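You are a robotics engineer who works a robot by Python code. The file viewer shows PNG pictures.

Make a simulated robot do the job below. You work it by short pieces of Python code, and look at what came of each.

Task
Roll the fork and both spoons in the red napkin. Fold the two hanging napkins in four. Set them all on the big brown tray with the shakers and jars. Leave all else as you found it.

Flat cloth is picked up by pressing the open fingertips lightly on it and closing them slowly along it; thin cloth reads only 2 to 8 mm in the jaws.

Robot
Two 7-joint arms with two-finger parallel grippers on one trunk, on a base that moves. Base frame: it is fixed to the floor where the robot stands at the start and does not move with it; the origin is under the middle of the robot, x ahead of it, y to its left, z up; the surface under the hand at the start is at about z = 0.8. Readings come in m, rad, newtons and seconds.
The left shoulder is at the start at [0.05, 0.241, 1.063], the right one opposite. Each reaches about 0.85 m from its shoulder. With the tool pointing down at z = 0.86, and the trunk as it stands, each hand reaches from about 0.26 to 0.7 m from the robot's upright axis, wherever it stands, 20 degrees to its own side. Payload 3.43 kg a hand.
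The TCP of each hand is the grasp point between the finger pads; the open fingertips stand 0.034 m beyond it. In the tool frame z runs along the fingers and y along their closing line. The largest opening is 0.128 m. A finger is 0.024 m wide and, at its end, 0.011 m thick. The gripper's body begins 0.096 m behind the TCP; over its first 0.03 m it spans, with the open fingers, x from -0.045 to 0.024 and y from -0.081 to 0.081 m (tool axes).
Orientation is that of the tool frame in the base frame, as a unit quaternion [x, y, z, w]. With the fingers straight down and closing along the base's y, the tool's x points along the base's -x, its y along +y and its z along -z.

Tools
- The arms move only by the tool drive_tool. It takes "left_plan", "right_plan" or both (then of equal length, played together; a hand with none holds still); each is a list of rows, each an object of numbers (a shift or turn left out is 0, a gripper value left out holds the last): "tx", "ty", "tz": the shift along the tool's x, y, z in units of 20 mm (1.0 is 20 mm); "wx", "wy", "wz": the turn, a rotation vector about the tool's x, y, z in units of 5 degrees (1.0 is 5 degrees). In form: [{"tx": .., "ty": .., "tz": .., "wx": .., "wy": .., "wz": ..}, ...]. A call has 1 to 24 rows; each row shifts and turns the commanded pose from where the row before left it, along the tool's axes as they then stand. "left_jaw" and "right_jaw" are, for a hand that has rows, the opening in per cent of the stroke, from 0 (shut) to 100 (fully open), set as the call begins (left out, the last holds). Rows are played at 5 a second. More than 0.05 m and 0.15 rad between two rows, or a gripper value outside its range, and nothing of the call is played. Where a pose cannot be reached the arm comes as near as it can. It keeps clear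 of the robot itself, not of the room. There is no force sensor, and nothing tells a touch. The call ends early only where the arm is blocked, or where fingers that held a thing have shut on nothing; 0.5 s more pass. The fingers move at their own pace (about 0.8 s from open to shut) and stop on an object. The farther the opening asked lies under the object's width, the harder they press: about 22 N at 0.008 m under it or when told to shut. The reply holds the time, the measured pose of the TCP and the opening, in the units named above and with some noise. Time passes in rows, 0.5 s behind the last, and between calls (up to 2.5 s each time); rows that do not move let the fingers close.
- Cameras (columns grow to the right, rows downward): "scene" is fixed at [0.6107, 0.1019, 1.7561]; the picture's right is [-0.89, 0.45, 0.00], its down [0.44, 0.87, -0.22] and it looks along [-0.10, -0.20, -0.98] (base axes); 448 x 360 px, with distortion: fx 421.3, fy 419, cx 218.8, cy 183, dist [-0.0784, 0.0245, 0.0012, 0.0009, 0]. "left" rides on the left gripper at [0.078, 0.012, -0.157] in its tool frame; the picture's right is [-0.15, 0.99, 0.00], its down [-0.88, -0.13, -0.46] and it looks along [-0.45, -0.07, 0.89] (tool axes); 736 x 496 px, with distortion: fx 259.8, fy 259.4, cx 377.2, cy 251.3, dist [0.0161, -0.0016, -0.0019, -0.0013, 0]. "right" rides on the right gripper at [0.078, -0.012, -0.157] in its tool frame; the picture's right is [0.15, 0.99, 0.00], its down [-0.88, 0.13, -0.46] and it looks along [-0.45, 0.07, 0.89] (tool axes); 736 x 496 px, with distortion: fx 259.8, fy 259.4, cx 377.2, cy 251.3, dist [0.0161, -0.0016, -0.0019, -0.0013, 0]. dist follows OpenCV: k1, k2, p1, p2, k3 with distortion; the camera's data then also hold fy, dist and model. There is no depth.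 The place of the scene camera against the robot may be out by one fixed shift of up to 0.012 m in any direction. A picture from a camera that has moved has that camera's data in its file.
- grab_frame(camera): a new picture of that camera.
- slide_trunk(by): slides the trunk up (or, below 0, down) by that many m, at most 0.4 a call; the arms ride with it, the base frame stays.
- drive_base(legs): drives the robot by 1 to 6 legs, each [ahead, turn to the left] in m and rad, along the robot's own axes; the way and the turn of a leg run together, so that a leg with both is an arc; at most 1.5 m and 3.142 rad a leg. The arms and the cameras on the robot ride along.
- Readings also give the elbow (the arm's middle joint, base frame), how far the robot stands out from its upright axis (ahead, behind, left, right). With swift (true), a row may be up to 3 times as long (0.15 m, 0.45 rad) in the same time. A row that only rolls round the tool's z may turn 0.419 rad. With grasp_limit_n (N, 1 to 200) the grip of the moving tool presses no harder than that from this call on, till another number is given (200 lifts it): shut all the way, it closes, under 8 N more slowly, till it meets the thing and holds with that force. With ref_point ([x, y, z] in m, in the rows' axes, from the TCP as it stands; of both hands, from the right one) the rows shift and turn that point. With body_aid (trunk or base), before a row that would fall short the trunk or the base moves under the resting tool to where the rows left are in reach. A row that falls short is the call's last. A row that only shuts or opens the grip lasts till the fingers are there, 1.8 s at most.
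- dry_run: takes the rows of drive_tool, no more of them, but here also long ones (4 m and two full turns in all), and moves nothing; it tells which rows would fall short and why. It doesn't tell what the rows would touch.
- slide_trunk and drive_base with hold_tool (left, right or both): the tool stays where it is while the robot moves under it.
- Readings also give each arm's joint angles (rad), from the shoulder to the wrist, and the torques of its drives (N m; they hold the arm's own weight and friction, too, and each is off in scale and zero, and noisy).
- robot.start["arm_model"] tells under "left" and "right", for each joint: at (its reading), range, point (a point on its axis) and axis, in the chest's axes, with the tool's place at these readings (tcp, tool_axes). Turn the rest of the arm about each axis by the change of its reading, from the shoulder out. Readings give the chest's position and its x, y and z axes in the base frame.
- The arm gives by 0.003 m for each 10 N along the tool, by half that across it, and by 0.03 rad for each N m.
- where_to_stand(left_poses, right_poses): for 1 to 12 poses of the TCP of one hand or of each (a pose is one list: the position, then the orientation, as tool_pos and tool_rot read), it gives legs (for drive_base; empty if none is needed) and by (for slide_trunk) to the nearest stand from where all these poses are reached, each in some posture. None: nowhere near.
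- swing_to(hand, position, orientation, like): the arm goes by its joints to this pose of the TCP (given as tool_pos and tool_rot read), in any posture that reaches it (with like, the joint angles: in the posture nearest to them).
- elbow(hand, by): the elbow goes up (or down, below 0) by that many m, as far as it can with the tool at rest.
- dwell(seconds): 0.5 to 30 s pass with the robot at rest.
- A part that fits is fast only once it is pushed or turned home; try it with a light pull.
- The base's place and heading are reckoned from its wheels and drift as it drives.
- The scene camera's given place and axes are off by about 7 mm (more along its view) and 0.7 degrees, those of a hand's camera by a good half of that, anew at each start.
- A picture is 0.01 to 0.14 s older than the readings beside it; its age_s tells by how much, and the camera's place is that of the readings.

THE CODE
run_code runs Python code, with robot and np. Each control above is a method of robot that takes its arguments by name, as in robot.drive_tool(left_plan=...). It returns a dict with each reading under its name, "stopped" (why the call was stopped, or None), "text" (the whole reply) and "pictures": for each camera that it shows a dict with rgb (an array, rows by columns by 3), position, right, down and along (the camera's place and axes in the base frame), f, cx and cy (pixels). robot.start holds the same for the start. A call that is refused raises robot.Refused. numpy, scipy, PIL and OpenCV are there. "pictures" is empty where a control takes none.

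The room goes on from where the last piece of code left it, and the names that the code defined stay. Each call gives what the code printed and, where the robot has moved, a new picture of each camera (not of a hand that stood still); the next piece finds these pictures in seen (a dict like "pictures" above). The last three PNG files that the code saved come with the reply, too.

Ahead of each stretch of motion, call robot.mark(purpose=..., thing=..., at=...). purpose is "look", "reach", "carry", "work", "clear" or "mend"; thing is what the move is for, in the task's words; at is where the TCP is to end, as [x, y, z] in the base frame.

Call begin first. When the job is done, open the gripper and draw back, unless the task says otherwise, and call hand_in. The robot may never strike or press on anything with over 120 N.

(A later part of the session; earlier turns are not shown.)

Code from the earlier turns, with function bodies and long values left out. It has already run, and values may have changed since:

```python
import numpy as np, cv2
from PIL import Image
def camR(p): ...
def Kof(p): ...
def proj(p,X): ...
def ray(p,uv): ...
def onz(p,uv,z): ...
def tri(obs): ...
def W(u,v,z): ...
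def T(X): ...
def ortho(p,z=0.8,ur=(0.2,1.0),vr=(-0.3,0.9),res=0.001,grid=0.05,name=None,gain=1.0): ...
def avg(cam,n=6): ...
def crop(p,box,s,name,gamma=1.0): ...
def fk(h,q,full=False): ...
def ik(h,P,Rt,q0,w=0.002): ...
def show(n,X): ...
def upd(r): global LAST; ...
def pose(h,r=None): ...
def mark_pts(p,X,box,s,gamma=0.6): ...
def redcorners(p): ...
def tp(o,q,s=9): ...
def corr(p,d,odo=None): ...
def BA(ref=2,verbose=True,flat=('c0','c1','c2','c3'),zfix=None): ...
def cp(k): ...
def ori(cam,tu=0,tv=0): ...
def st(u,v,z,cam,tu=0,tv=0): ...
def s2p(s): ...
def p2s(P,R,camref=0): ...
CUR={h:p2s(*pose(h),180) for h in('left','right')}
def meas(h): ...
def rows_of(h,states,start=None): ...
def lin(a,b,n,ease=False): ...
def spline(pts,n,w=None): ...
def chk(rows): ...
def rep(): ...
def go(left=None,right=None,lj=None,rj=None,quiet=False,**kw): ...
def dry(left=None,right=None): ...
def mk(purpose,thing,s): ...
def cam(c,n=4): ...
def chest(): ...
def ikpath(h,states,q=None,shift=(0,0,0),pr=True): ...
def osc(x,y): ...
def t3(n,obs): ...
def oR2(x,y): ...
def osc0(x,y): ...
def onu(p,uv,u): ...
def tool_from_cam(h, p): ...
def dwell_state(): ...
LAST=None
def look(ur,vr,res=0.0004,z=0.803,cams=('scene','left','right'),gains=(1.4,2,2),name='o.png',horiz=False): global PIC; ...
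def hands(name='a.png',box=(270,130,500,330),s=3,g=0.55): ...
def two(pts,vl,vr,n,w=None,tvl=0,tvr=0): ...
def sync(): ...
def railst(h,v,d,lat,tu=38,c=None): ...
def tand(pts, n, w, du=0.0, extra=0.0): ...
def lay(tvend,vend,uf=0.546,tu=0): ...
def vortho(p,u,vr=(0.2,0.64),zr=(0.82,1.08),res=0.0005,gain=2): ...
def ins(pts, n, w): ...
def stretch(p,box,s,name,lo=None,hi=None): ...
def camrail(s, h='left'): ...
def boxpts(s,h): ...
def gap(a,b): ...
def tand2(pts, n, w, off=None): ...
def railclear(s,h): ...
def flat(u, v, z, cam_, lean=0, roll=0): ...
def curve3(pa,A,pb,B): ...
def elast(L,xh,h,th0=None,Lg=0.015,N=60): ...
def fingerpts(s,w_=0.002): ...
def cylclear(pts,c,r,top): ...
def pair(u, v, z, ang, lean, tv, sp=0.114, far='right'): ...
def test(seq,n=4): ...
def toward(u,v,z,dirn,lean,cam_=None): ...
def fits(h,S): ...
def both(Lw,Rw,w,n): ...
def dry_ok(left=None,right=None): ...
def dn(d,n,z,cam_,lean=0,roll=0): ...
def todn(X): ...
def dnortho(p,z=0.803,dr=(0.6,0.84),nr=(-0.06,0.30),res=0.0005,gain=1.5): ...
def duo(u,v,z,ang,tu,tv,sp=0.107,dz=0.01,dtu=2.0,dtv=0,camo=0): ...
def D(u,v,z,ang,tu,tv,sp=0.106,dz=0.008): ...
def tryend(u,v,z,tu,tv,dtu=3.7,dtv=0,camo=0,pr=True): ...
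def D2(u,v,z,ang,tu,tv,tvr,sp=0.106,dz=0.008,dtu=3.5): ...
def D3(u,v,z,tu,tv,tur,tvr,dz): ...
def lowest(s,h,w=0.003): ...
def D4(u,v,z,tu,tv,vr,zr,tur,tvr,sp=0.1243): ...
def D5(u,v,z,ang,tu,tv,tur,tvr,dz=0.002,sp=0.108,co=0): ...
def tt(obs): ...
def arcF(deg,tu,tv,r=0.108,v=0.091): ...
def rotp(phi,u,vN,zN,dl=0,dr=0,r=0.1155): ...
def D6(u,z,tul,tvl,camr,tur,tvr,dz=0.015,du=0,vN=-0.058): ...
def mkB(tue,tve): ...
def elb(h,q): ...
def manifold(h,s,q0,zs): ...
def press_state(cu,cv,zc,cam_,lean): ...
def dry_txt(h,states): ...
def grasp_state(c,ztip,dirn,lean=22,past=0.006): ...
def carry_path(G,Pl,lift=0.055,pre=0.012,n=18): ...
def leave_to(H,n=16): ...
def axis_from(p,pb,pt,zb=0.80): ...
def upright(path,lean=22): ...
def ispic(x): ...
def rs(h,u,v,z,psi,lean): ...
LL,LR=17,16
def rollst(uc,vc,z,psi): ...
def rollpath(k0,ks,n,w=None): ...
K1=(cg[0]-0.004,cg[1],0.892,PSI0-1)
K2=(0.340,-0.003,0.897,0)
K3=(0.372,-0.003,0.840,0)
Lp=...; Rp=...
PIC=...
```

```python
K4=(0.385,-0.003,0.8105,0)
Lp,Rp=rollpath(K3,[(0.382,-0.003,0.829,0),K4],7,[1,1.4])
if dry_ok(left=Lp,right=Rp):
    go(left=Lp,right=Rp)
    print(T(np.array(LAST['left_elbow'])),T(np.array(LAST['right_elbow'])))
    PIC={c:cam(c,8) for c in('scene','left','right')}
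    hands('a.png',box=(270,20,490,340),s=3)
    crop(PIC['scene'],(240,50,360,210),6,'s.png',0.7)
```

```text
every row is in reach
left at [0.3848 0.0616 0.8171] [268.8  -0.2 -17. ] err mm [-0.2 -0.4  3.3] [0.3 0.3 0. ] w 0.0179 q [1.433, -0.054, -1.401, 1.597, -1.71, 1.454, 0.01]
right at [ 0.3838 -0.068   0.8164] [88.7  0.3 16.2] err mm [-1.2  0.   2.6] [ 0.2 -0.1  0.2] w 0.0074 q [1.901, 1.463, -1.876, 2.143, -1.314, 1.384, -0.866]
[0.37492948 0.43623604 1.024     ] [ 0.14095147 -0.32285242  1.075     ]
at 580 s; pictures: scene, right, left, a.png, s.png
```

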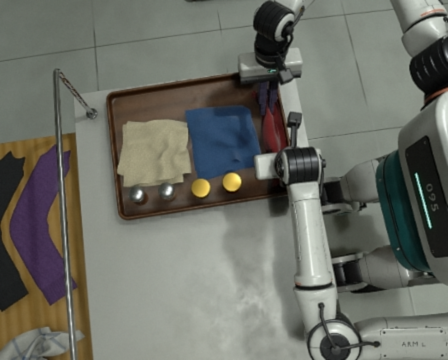

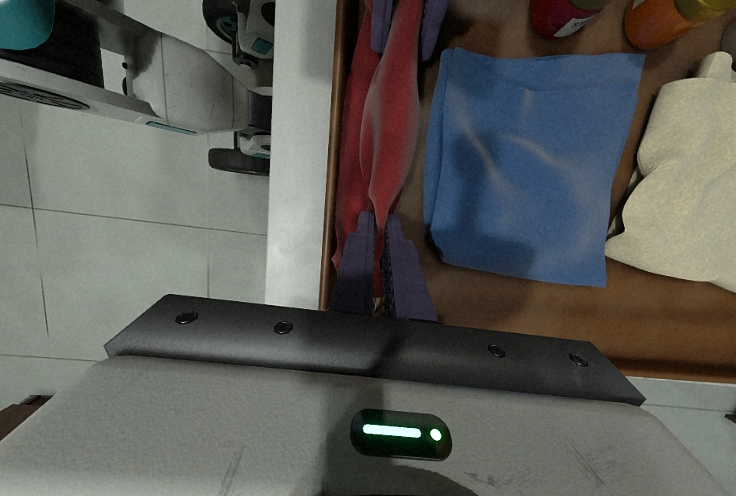

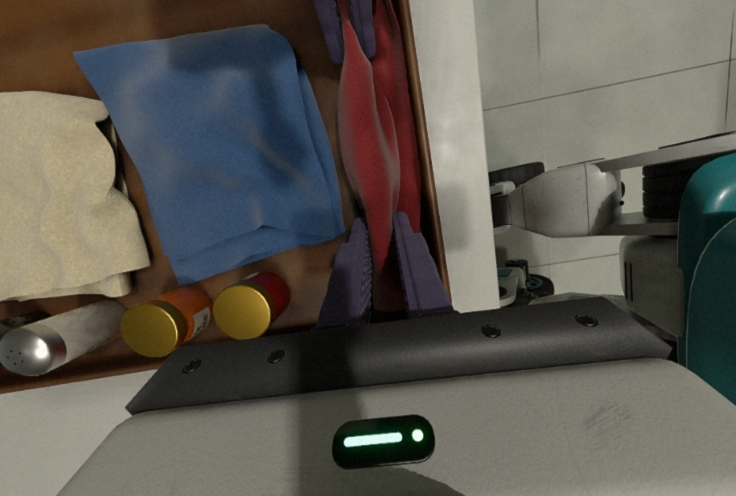

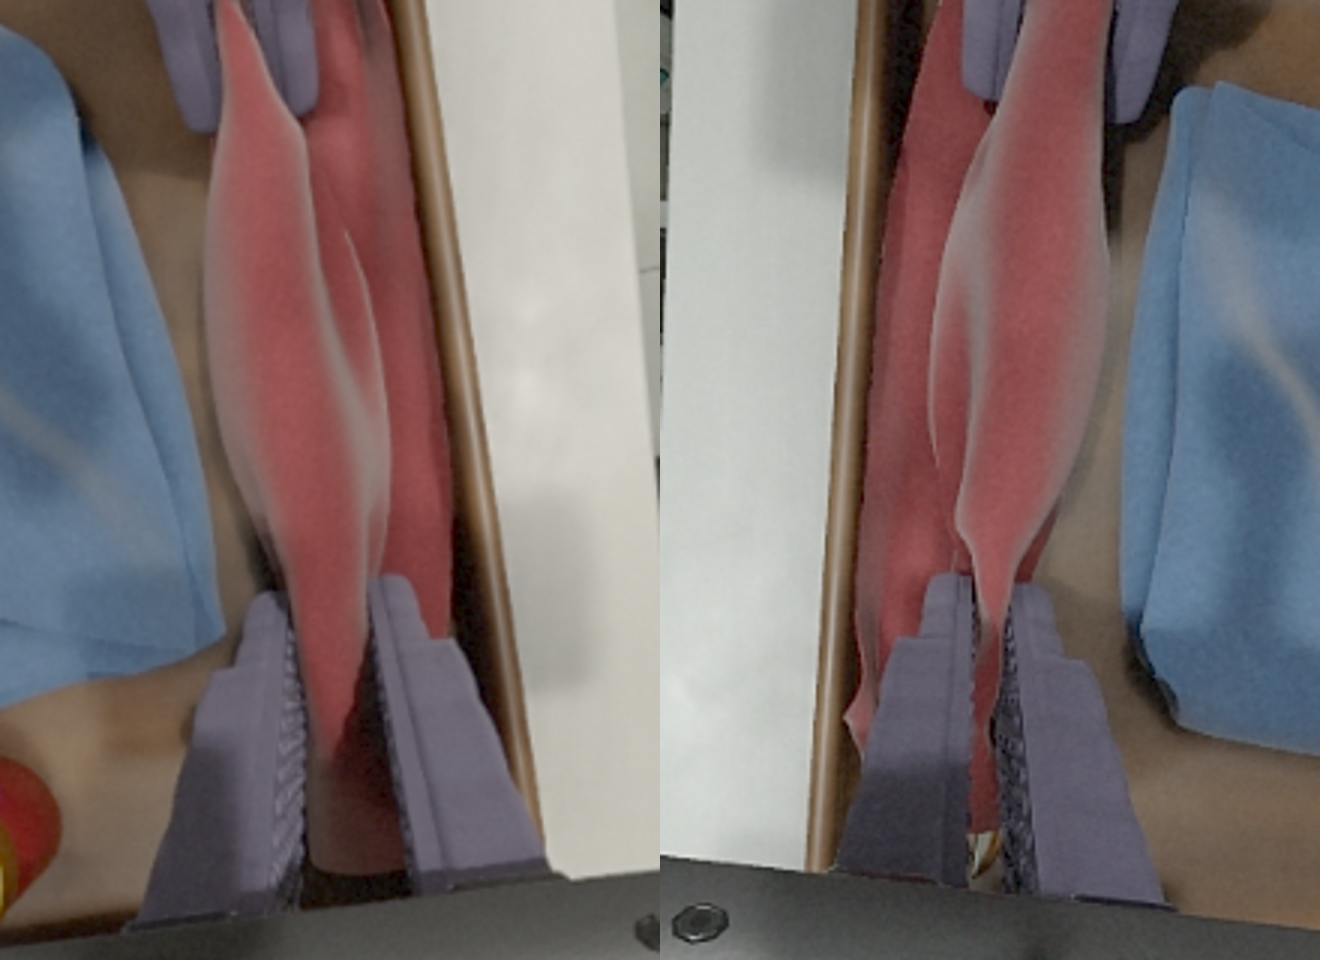

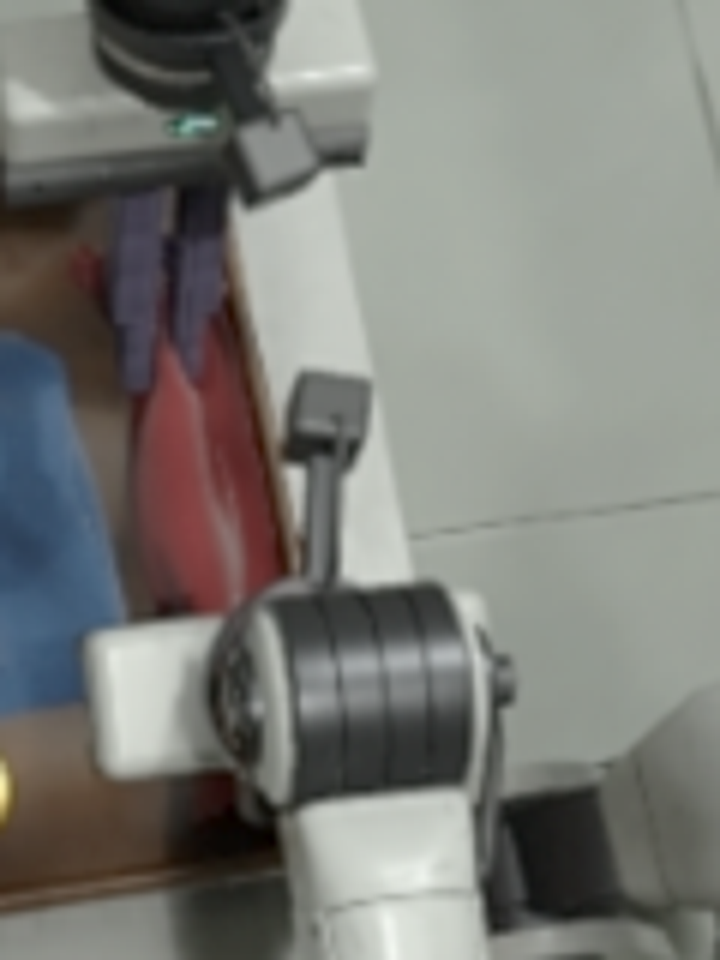

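```python
def rel(uL,uR,z): return rs('left',uL,0.062,z,1.5,LL),rs('right',uR,-0.068,z,1.5,LR)
A=rel(0.384,0.382,0.814);B=rel(0.3845,0.3845,0.821)
mk('clear','rolled red napkin',rel(0.375,0.375,0.87)[0])
go(left=[A[0],A[0]]+lin(A[0],B[0],2),right=[A[1],A[1]]+lin(A[1],B[1],2),lj=35,rj=30)
hands('a.png',box=(270,20,490,340),s=3)
```

```text
left at [0.3832 0.0619 0.8246] [268.4  -0.8 -16.9] err mm [-1.3 -0.1  0.1] [-0.1 -0.3  0.1] w 0.0349 q [1.445, -0.056, -1.388, 1.595, -1.689, 1.468, 0.002]
right at [ 0.3837 -0.0681  0.825 ] [88.2  0.5 15.9] err mm [-0.8 -0.1  0.7] [-0.3  0.1 -0.1] w 0.0295 q [1.915, 1.463, -1.857, 2.149, -1.302, 1.41, -0.846]
at 581 s; pictures: scene, right, left, a.png
```

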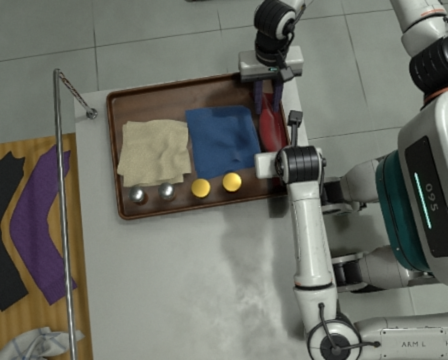

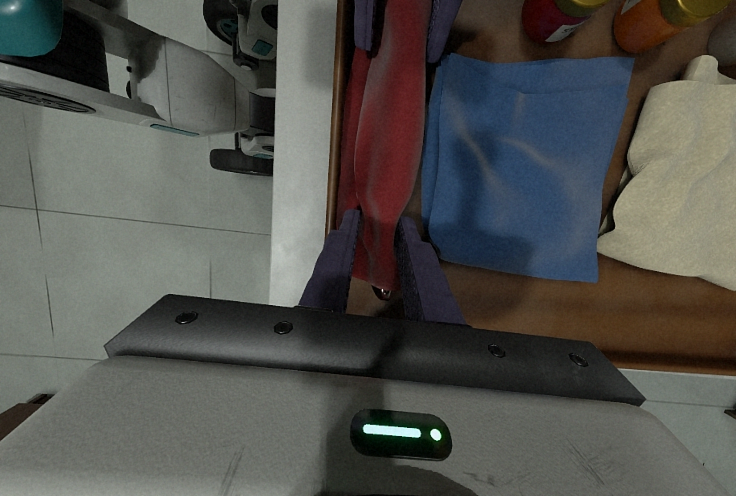

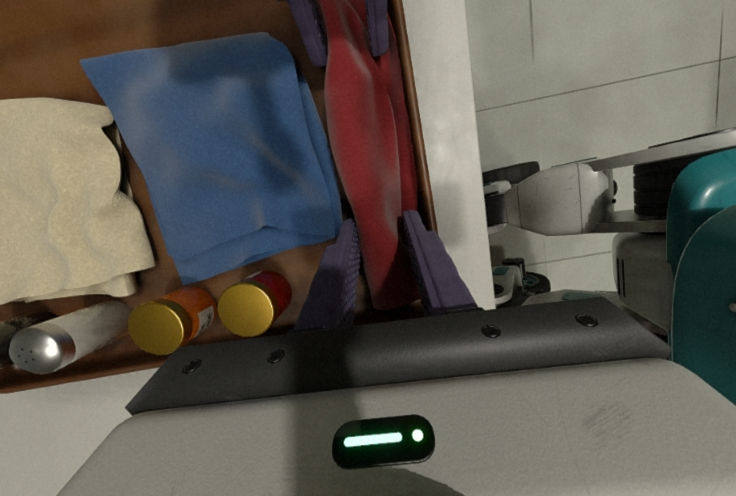

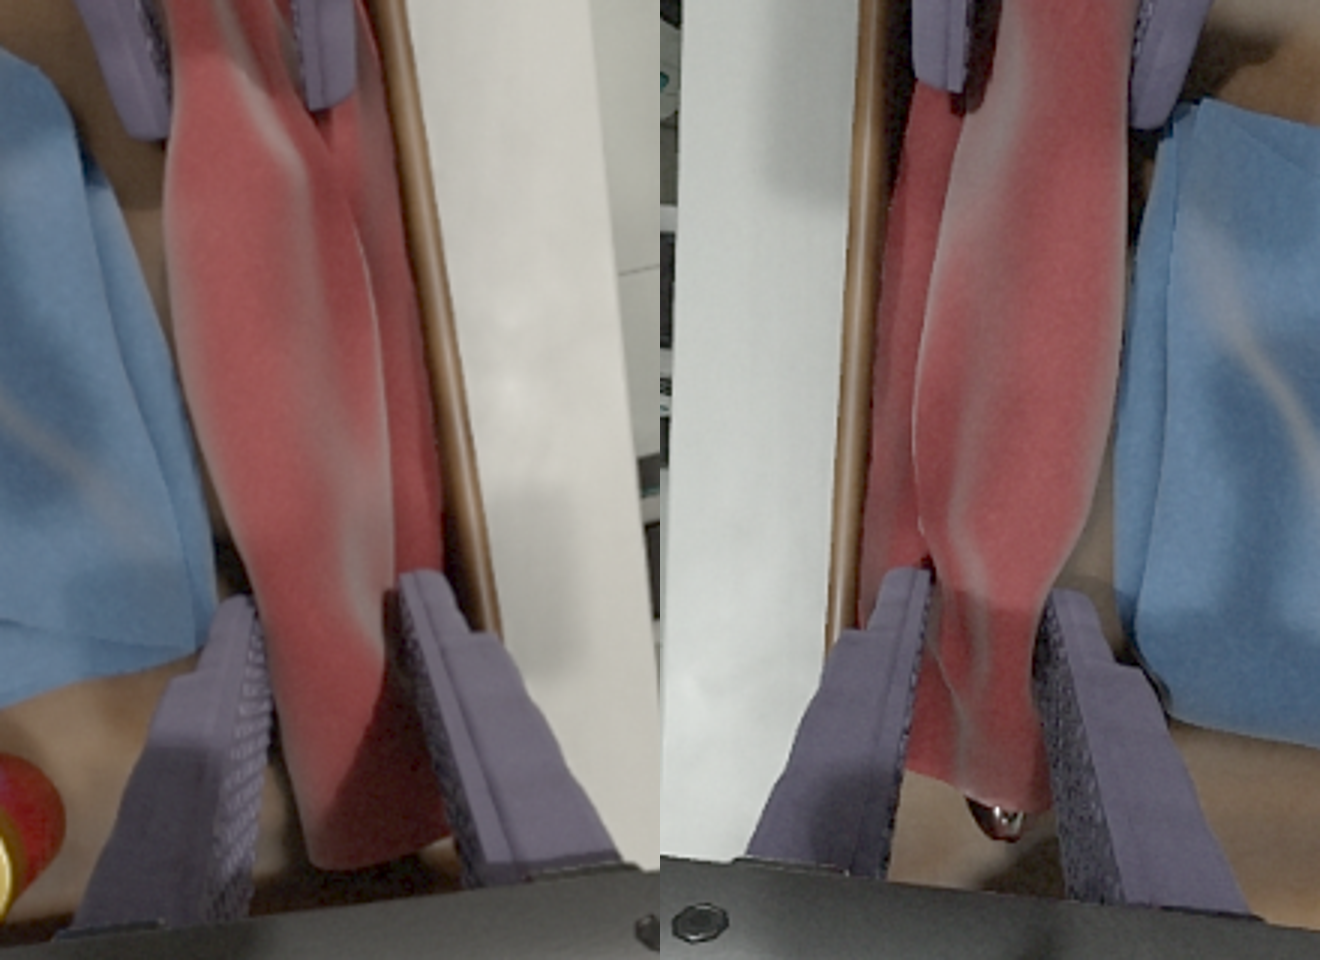

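```python
B1=rel(0.3835,0.3820,0.832);B2=rel(0.378,0.376,0.8335);B3=rel(0.369,0.366,0.8335)
Lp=spline([CUR['left'],B1[0],B2[0],B3[0]],7,[1.3,0.7,1]);Rp=spline([CUR['right'],B1[1],B2[1],B3[1]],7,[1.3,0.7,1])
print(np.round([[s[0],s[2]] for s in Rp],4).tolist())
mk('work','rolled red napkin',B3[0])
go(left=Lp,right=Rp,lj=39,rj=37)
hands('a.png',box=(270,20,490,340),s=3)
```

```text
[[0.3842, 0.8292], [0.3833, 0.833], [0.382, 0.8353], [0.3789, 0.8365], [0.3747, 0.8368], [0.3705, 0.8368], [0.366, 0.8368]]
left at [0.3684 0.0617 0.8372] [268.4  -0.8 -16.9] err mm [-0.6 -0.3  0.2] [-0.1 -0.3  0.1] w 0.039 q [1.466, -0.059, -1.372, 1.641, -1.676, 1.487, 0.054]
right at [ 0.3653 -0.0681  0.837 ] [88.2  0.5 15.9] err mm [-0.7 -0.1  0.2] [-0.3  0.1 -0.1] w 0.0365 q [1.934, 1.515, -1.82, 2.21, -1.285, 1.459, -0.822]
at 583 s; pictures: scene, right, left, a.png
```

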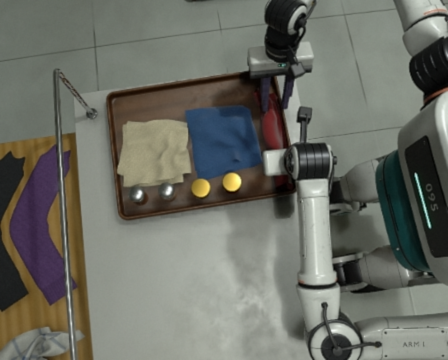

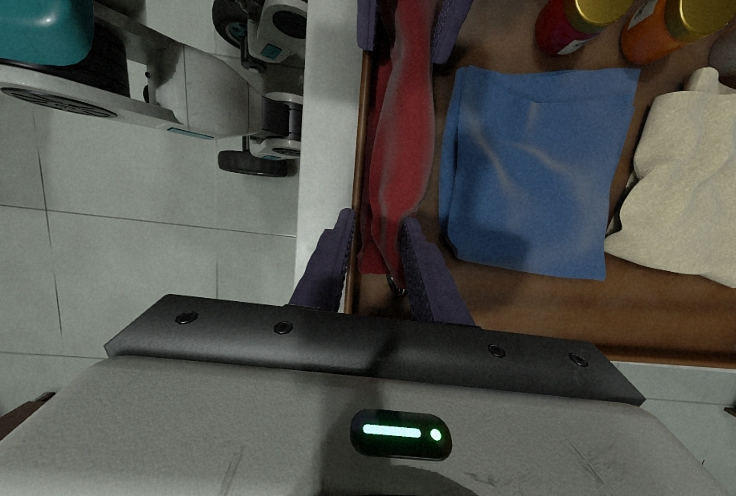

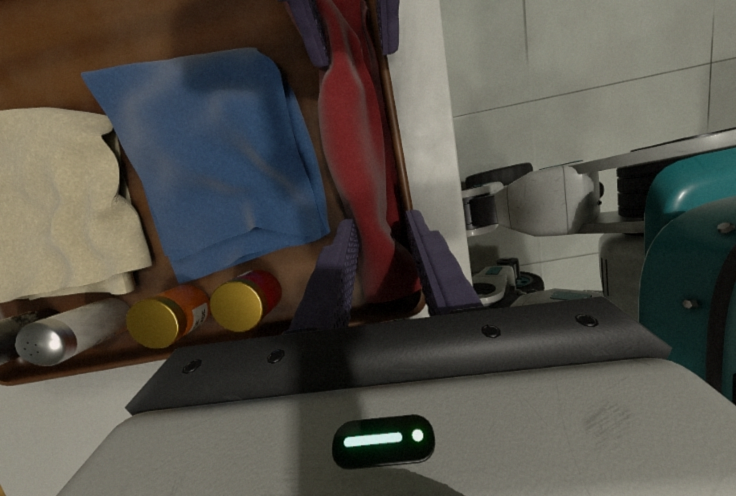

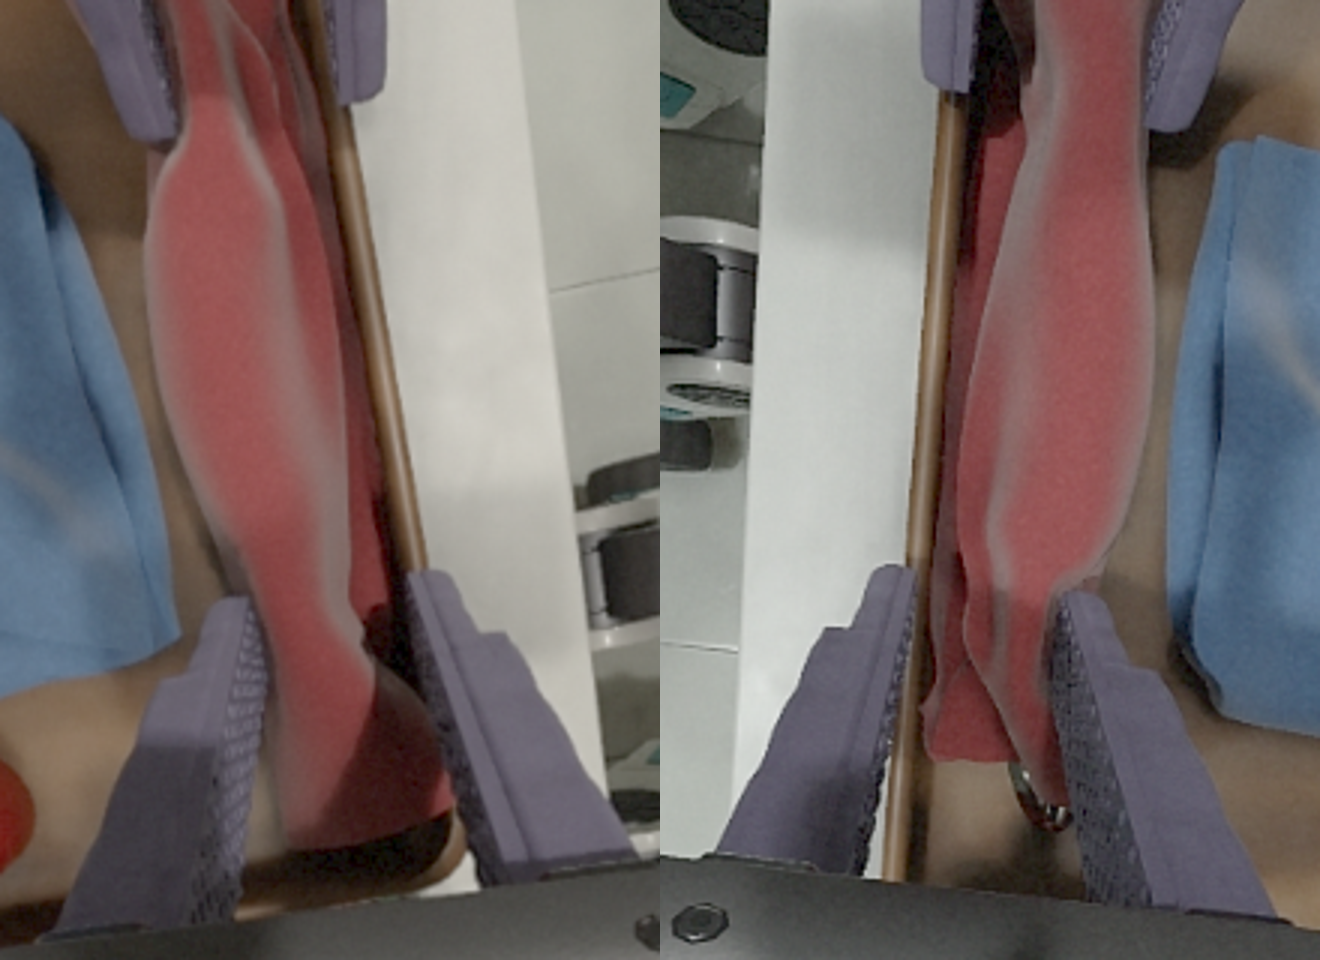

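```python
C1=rel(0.361,0.357,0.838);C2=rel(0.356,0.352,0.856)
L3=rs('left',0.375,0.10,0.905,1.5,LL);R3=rs('right',0.375,-0.135,0.895,1.5,24)
Lp=spline([CUR['left'],C1[0],C2[0],L3],10,[1,1,2]);Rp=spline([CUR['right'],C1[1],C2[1],R3],10,[1,1,2])
if dry_ok(left=Lp,right=Rp):
    mk('clear','rolled red napkin',R3)
    go(left=Lp,right=Rp)
    PIC={c:cam(c,8) for c in('scene','left','right')}
    hands('a.png',box=(270,0,490,330),s=3)
    crop(PIC['scene'],(240,50,360,210),6,'s.png',0.7)
    Image.fromarray(np.vstack([ortho(PIC[c],z=0.82,ur=(0.32,0.45),vr=(-0.18,0.17),res=0.0003,grid=0.02,gain=g) for c,g in(('left',2.2),('right',2.4))])).save('o2.png')
```

```text
every row is in reach
left at [0.375  0.1005 0.9088] [268.4  -0.8 -17. ] err mm [-0.   0.5  0.3] [-0.1 -0.4  0. ] w 0.0389 q [1.569, 0.031, -1.237, 1.695, -1.538, 1.604, 0.042]
right at [ 0.3732 -0.1352  0.9009] [88.4  0.6 23.9] err mm [-1.8 -0.2  1. ] [-0.1 -0.  -0. ] w 0.0365 q [1.983, 1.621, -1.688, 1.941, -1.093, 1.677, -1.107]
at 585 s; pictures: scene, right, left, a.png, s.png, o2.png
```

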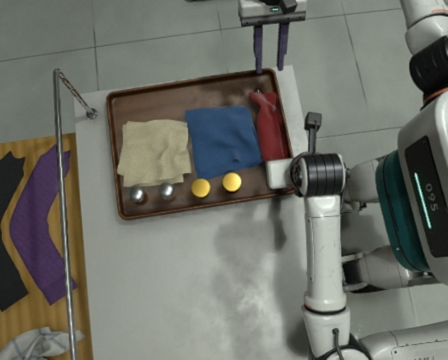

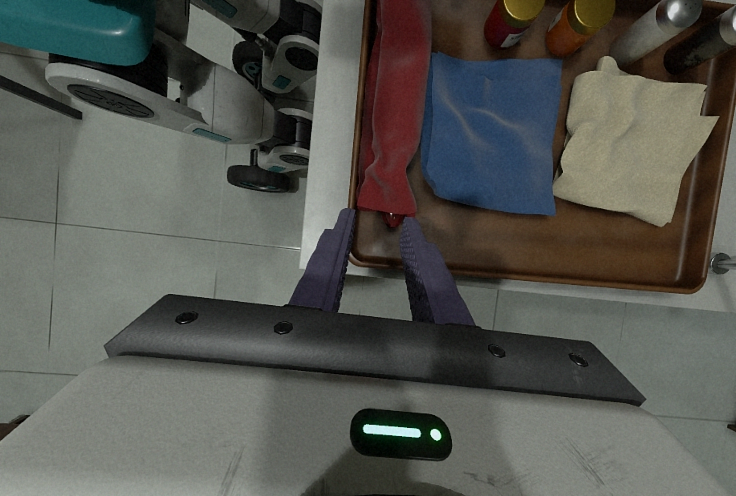

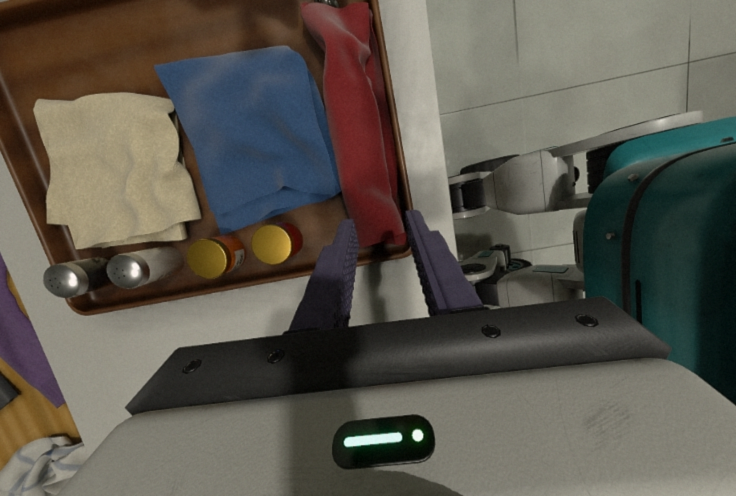

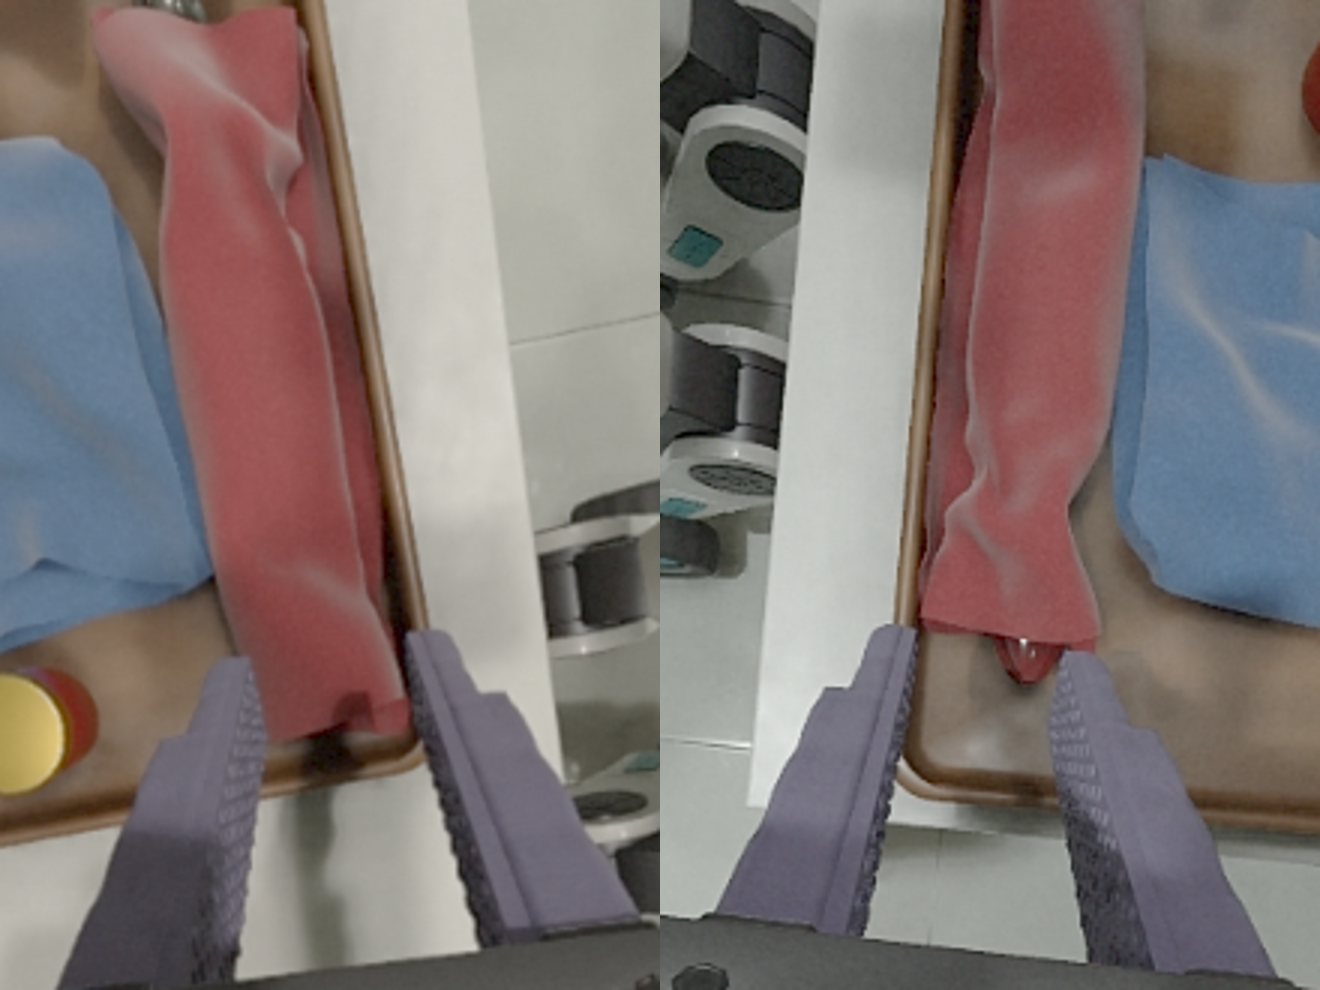

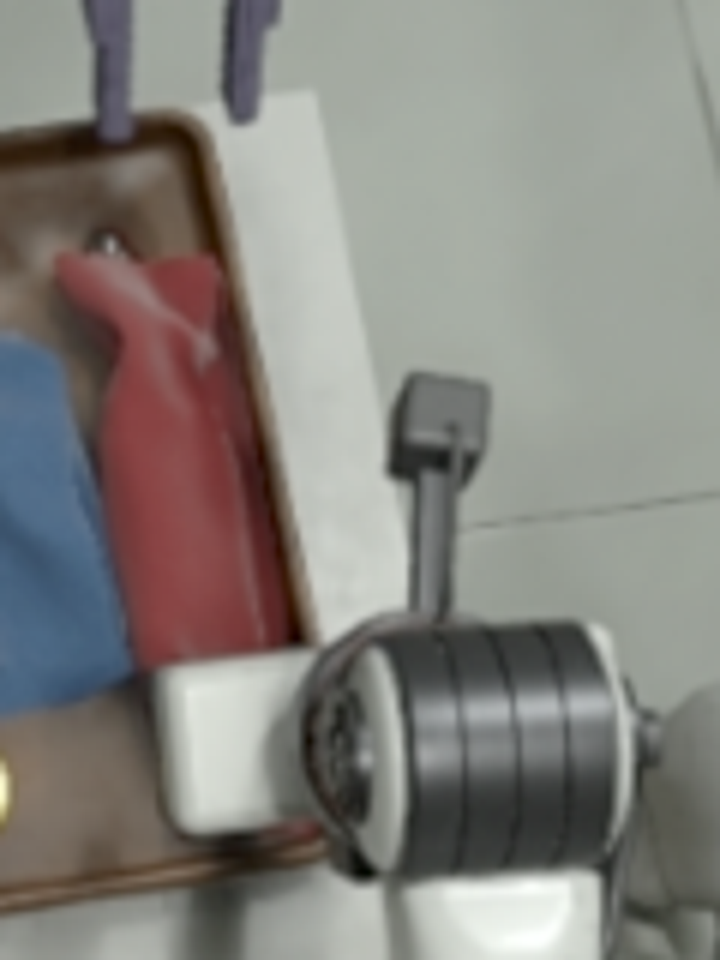

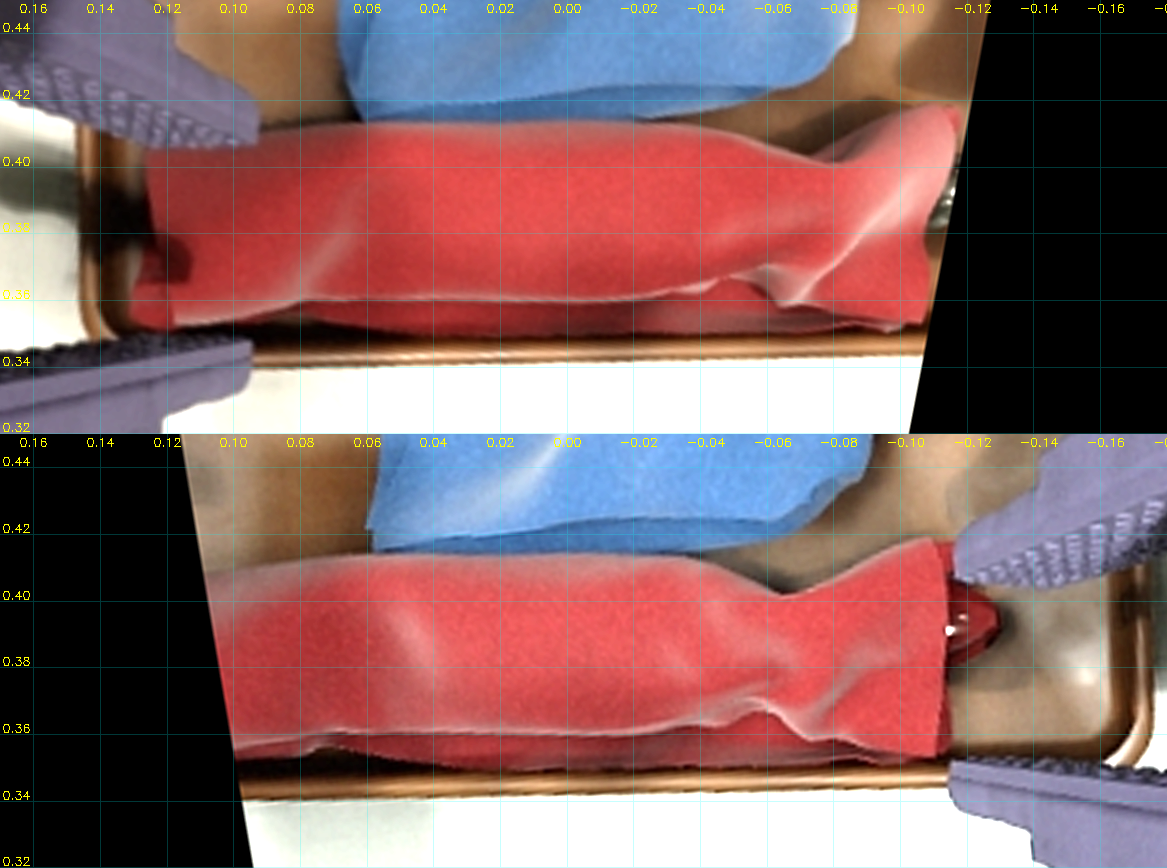

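```python
PIC={c:cam(c,16) for c in('scene','left','right')}
crop(PIC['right'],(345,170,435,280),9,'r.png',0.5)
crop(PIC['scene'],(243,65,288,115),18,'s.png',0.6)
crop(PIC['left'],(290,0,390,70),9,'l.png',0.55)
print(tt([(PIC['scene'],(257.5,88)),(PIC['right'],(392.7,228.3))]))
for z in(0.808,0.815,0.822): print(T(onz(PIC['right'],(392.7,228.3),z)).round(4))
print(T(np.array(PIC['right']['position'])))
for px in((390,262),(390,266),(390,270),(390,276)): print(px,T(onz(PIC['right'],px,0.806)).round(4),T(onz(PIC['right'],px,0.828)).round(4))
```

```text
(array([ 0.3936, -0.1294,  0.8164]), [0.0023, 0.0023])
[ 0.3967 -0.1301  0.808 ]
[ 0.3959 -0.1305  0.815 ]
[ 0.395  -0.1308  0.822 ]
[ 0.3602395  -0.14492835  1.10395409]
(390, 262) [ 0.3983 -0.1691  0.806 ] [ 0.3955 -0.1673  0.828 ]
(390, 266) [ 0.3988 -0.1737  0.806 ] [ 0.396  -0.1716  0.828 ]
(390, 270) [ 0.3993 -0.1783  0.806 ] [ 0.3965 -0.1759  0.828 ]
(390, 276) [ 0.4001 -0.1853  0.806 ] [ 0.3972 -0.1823  0.828 ]
at 585 s; pictures: r.png, s.png, l.png
```

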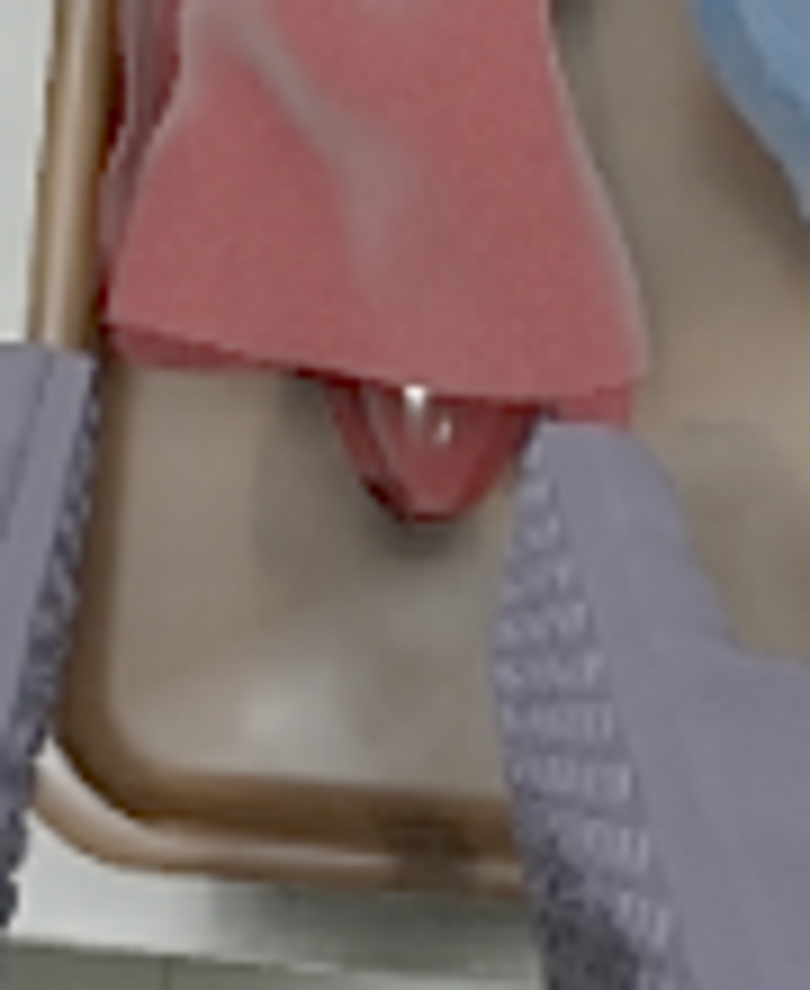

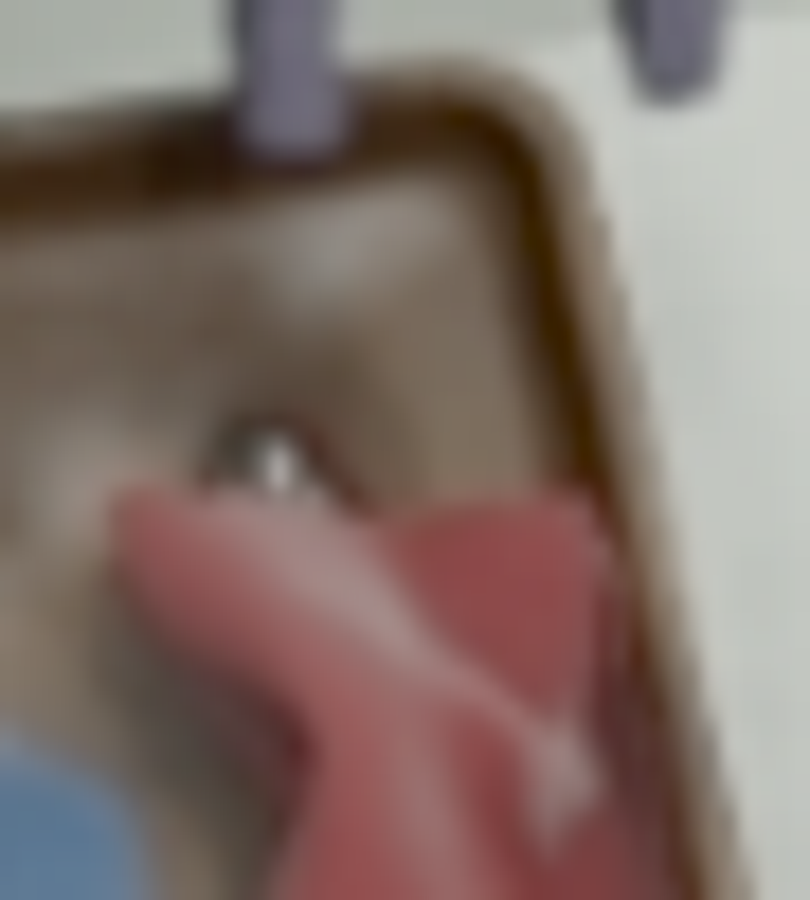

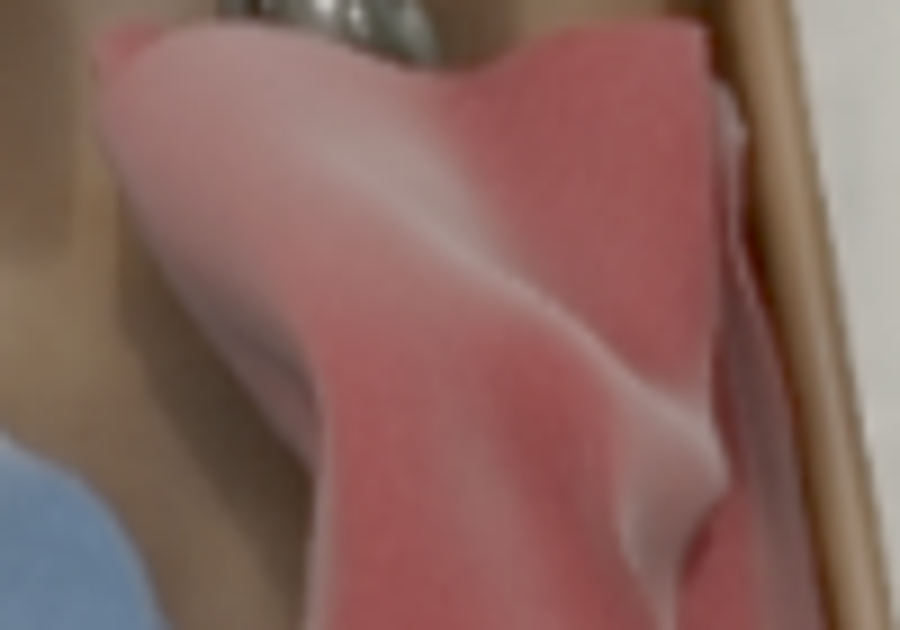

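```python
Ra=rs('right',0.396,-0.1475,0.842,0,3);Rb=rs('right',0.396,-0.1475,0.8095,0,2)
LEND=rs('left',0.37,0.27,0.95,1.5,12)
Rp=spline([CUR['right'],Ra,Rb],9,[1.6,1])
Lp=spline([CUR['left'],(CUR['left']+LEND)/2+[0,0,0.008,0,0,0],LEND],9,[1,1])
Rc2=rs('right',0.395,-0.117,0.8100,0,2)
print(np.round([[s[0],s[1],s[2],s[5]] for s in Rp],4).tolist(),min(gap(a,b) for a,b in zip(Lp,Rp)))
if dry_ok(left=Lp+[Lp[-1]],right=Rp+[Rc2]):
    mk('mend','small spoon',Rc2)
    go(left=Lp[:7],right=Rp[:7],rj=2,lj=60)
    crop(cam('right',6),(320,150,460,300),6,'r.png',0.5)
    crop(cam('scene',6),(235,50,300,125),12,'s.png',0.6)
```

```text
[[0.3809, -0.1385, 0.8891, 18.2685], [0.3862, -0.1417, 0.8785, 13.136], [0.3907, -0.1443, 0.8682, 8.8155], [0.3939, -0.1463, 0.858, 5.5287], [0.3957, -0.1473, 0.8479, 3.4967], [0.396, -0.1475, 0.8381, 2.7768], [0.396, -0.1475, 0.8285, 2.37], [0.396, -0.1475, 0.8191, 2.0987], [0.396, -0.1475, 0.8099, 2.0]] 0.17839645309704608
every row is in reach
left at [0.371  0.2318 0.9483] [268.4  -0.6 -13.1] err mm [-0.1 -0.5  0.4] [-0.1 -0.2 -0. ] w 0.0599 q [1.646, 0.377, -1.152, 1.93, -1.33, 1.731, -0.007]
right at [ 0.3954 -0.1484  0.8289] [90.1  0.   2.2] err mm [-0.6 -0.9  0.4] [ 0.1  0.  -0.1] w 0.0 q [1.857, 1.454, -1.756, 2.068, -1.463, 1.62, -0.929]
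at 588 s; pictures: scene, right, left, r.png, s.png
```

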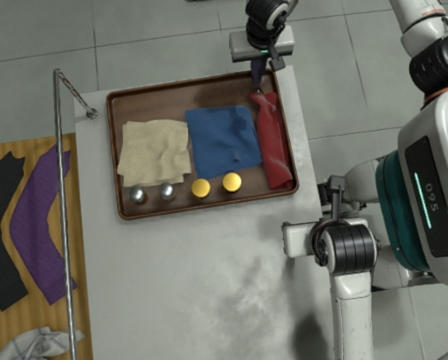

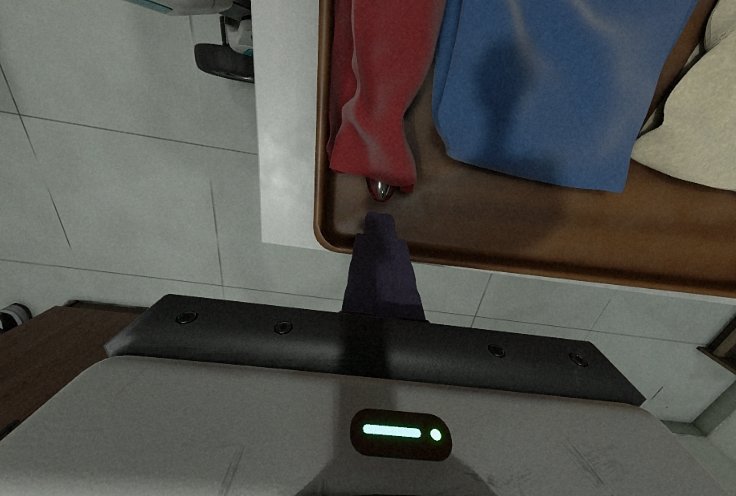

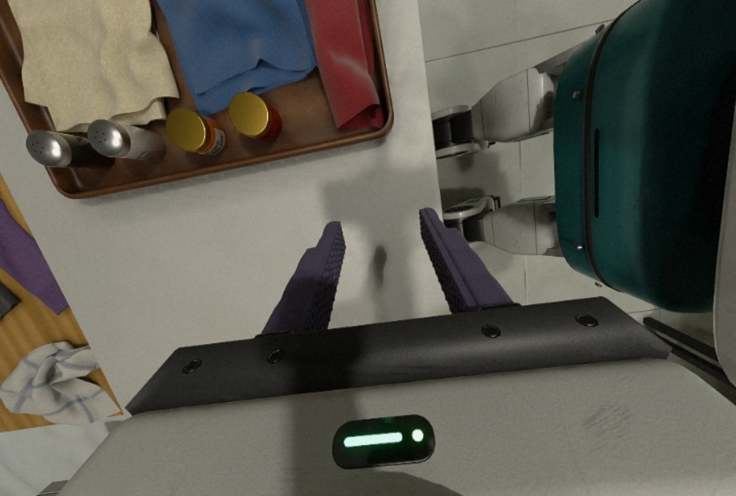

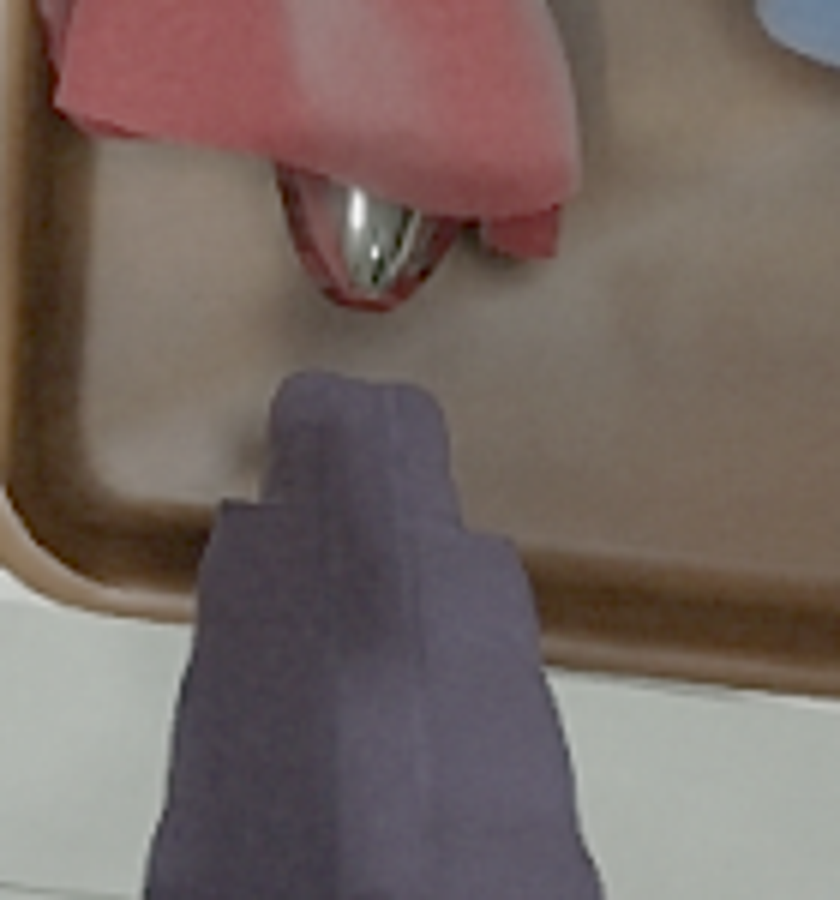

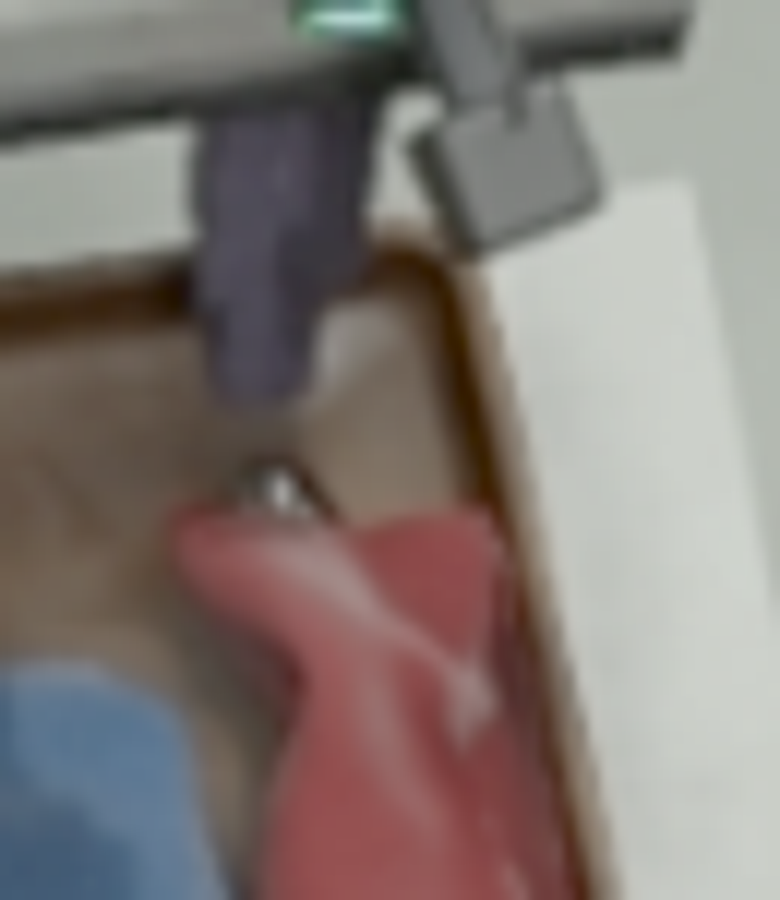

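```python
p2=cam('right',8);X,e=tt([(PIC['right'],(392.7,228.3)),(p2,(320+370/6,150+310/6))]);print(X,e)
Rb=rs('right',0.396,-0.1462,0.8095,0,2);Rc2=rs('right',0.3955,-0.123,0.8098,0,2)
Rp=lin(CUR['right'],Rb,2)+lin(Rb,Rc2,5)
go(left=Lp[7:],right=Rp)
crop(cam('right',6),(320,100,460,280),6,'r.png',0.5)
crop(cam('scene',6),(235,50,310,200),7,'s.png',0.6)
```

```text
[ 0.3959 -0.1307  0.8178] [0.0004, 0.0004]
left at [0.3705 0.2697 0.9528] [268.4  -0.3 -11.9] err mm [ 0.5 -0.3  0.3] [-0.1 -0.   0.1] w 0.0599 q [1.696, 0.497, -1.182, 1.981, -1.262, 1.723, -0.061]
right at [ 0.3948 -0.1237  0.8108] [90.1 -0.   2.1] err mm [-0.7 -0.7  0.6] [ 0.1 -0.   0.1] w 0.0 q [1.911, 1.405, -1.88, 2.114, -1.482, 1.539, -0.845]
at 590 s; pictures: scene, right, left, r.png, s.png
```

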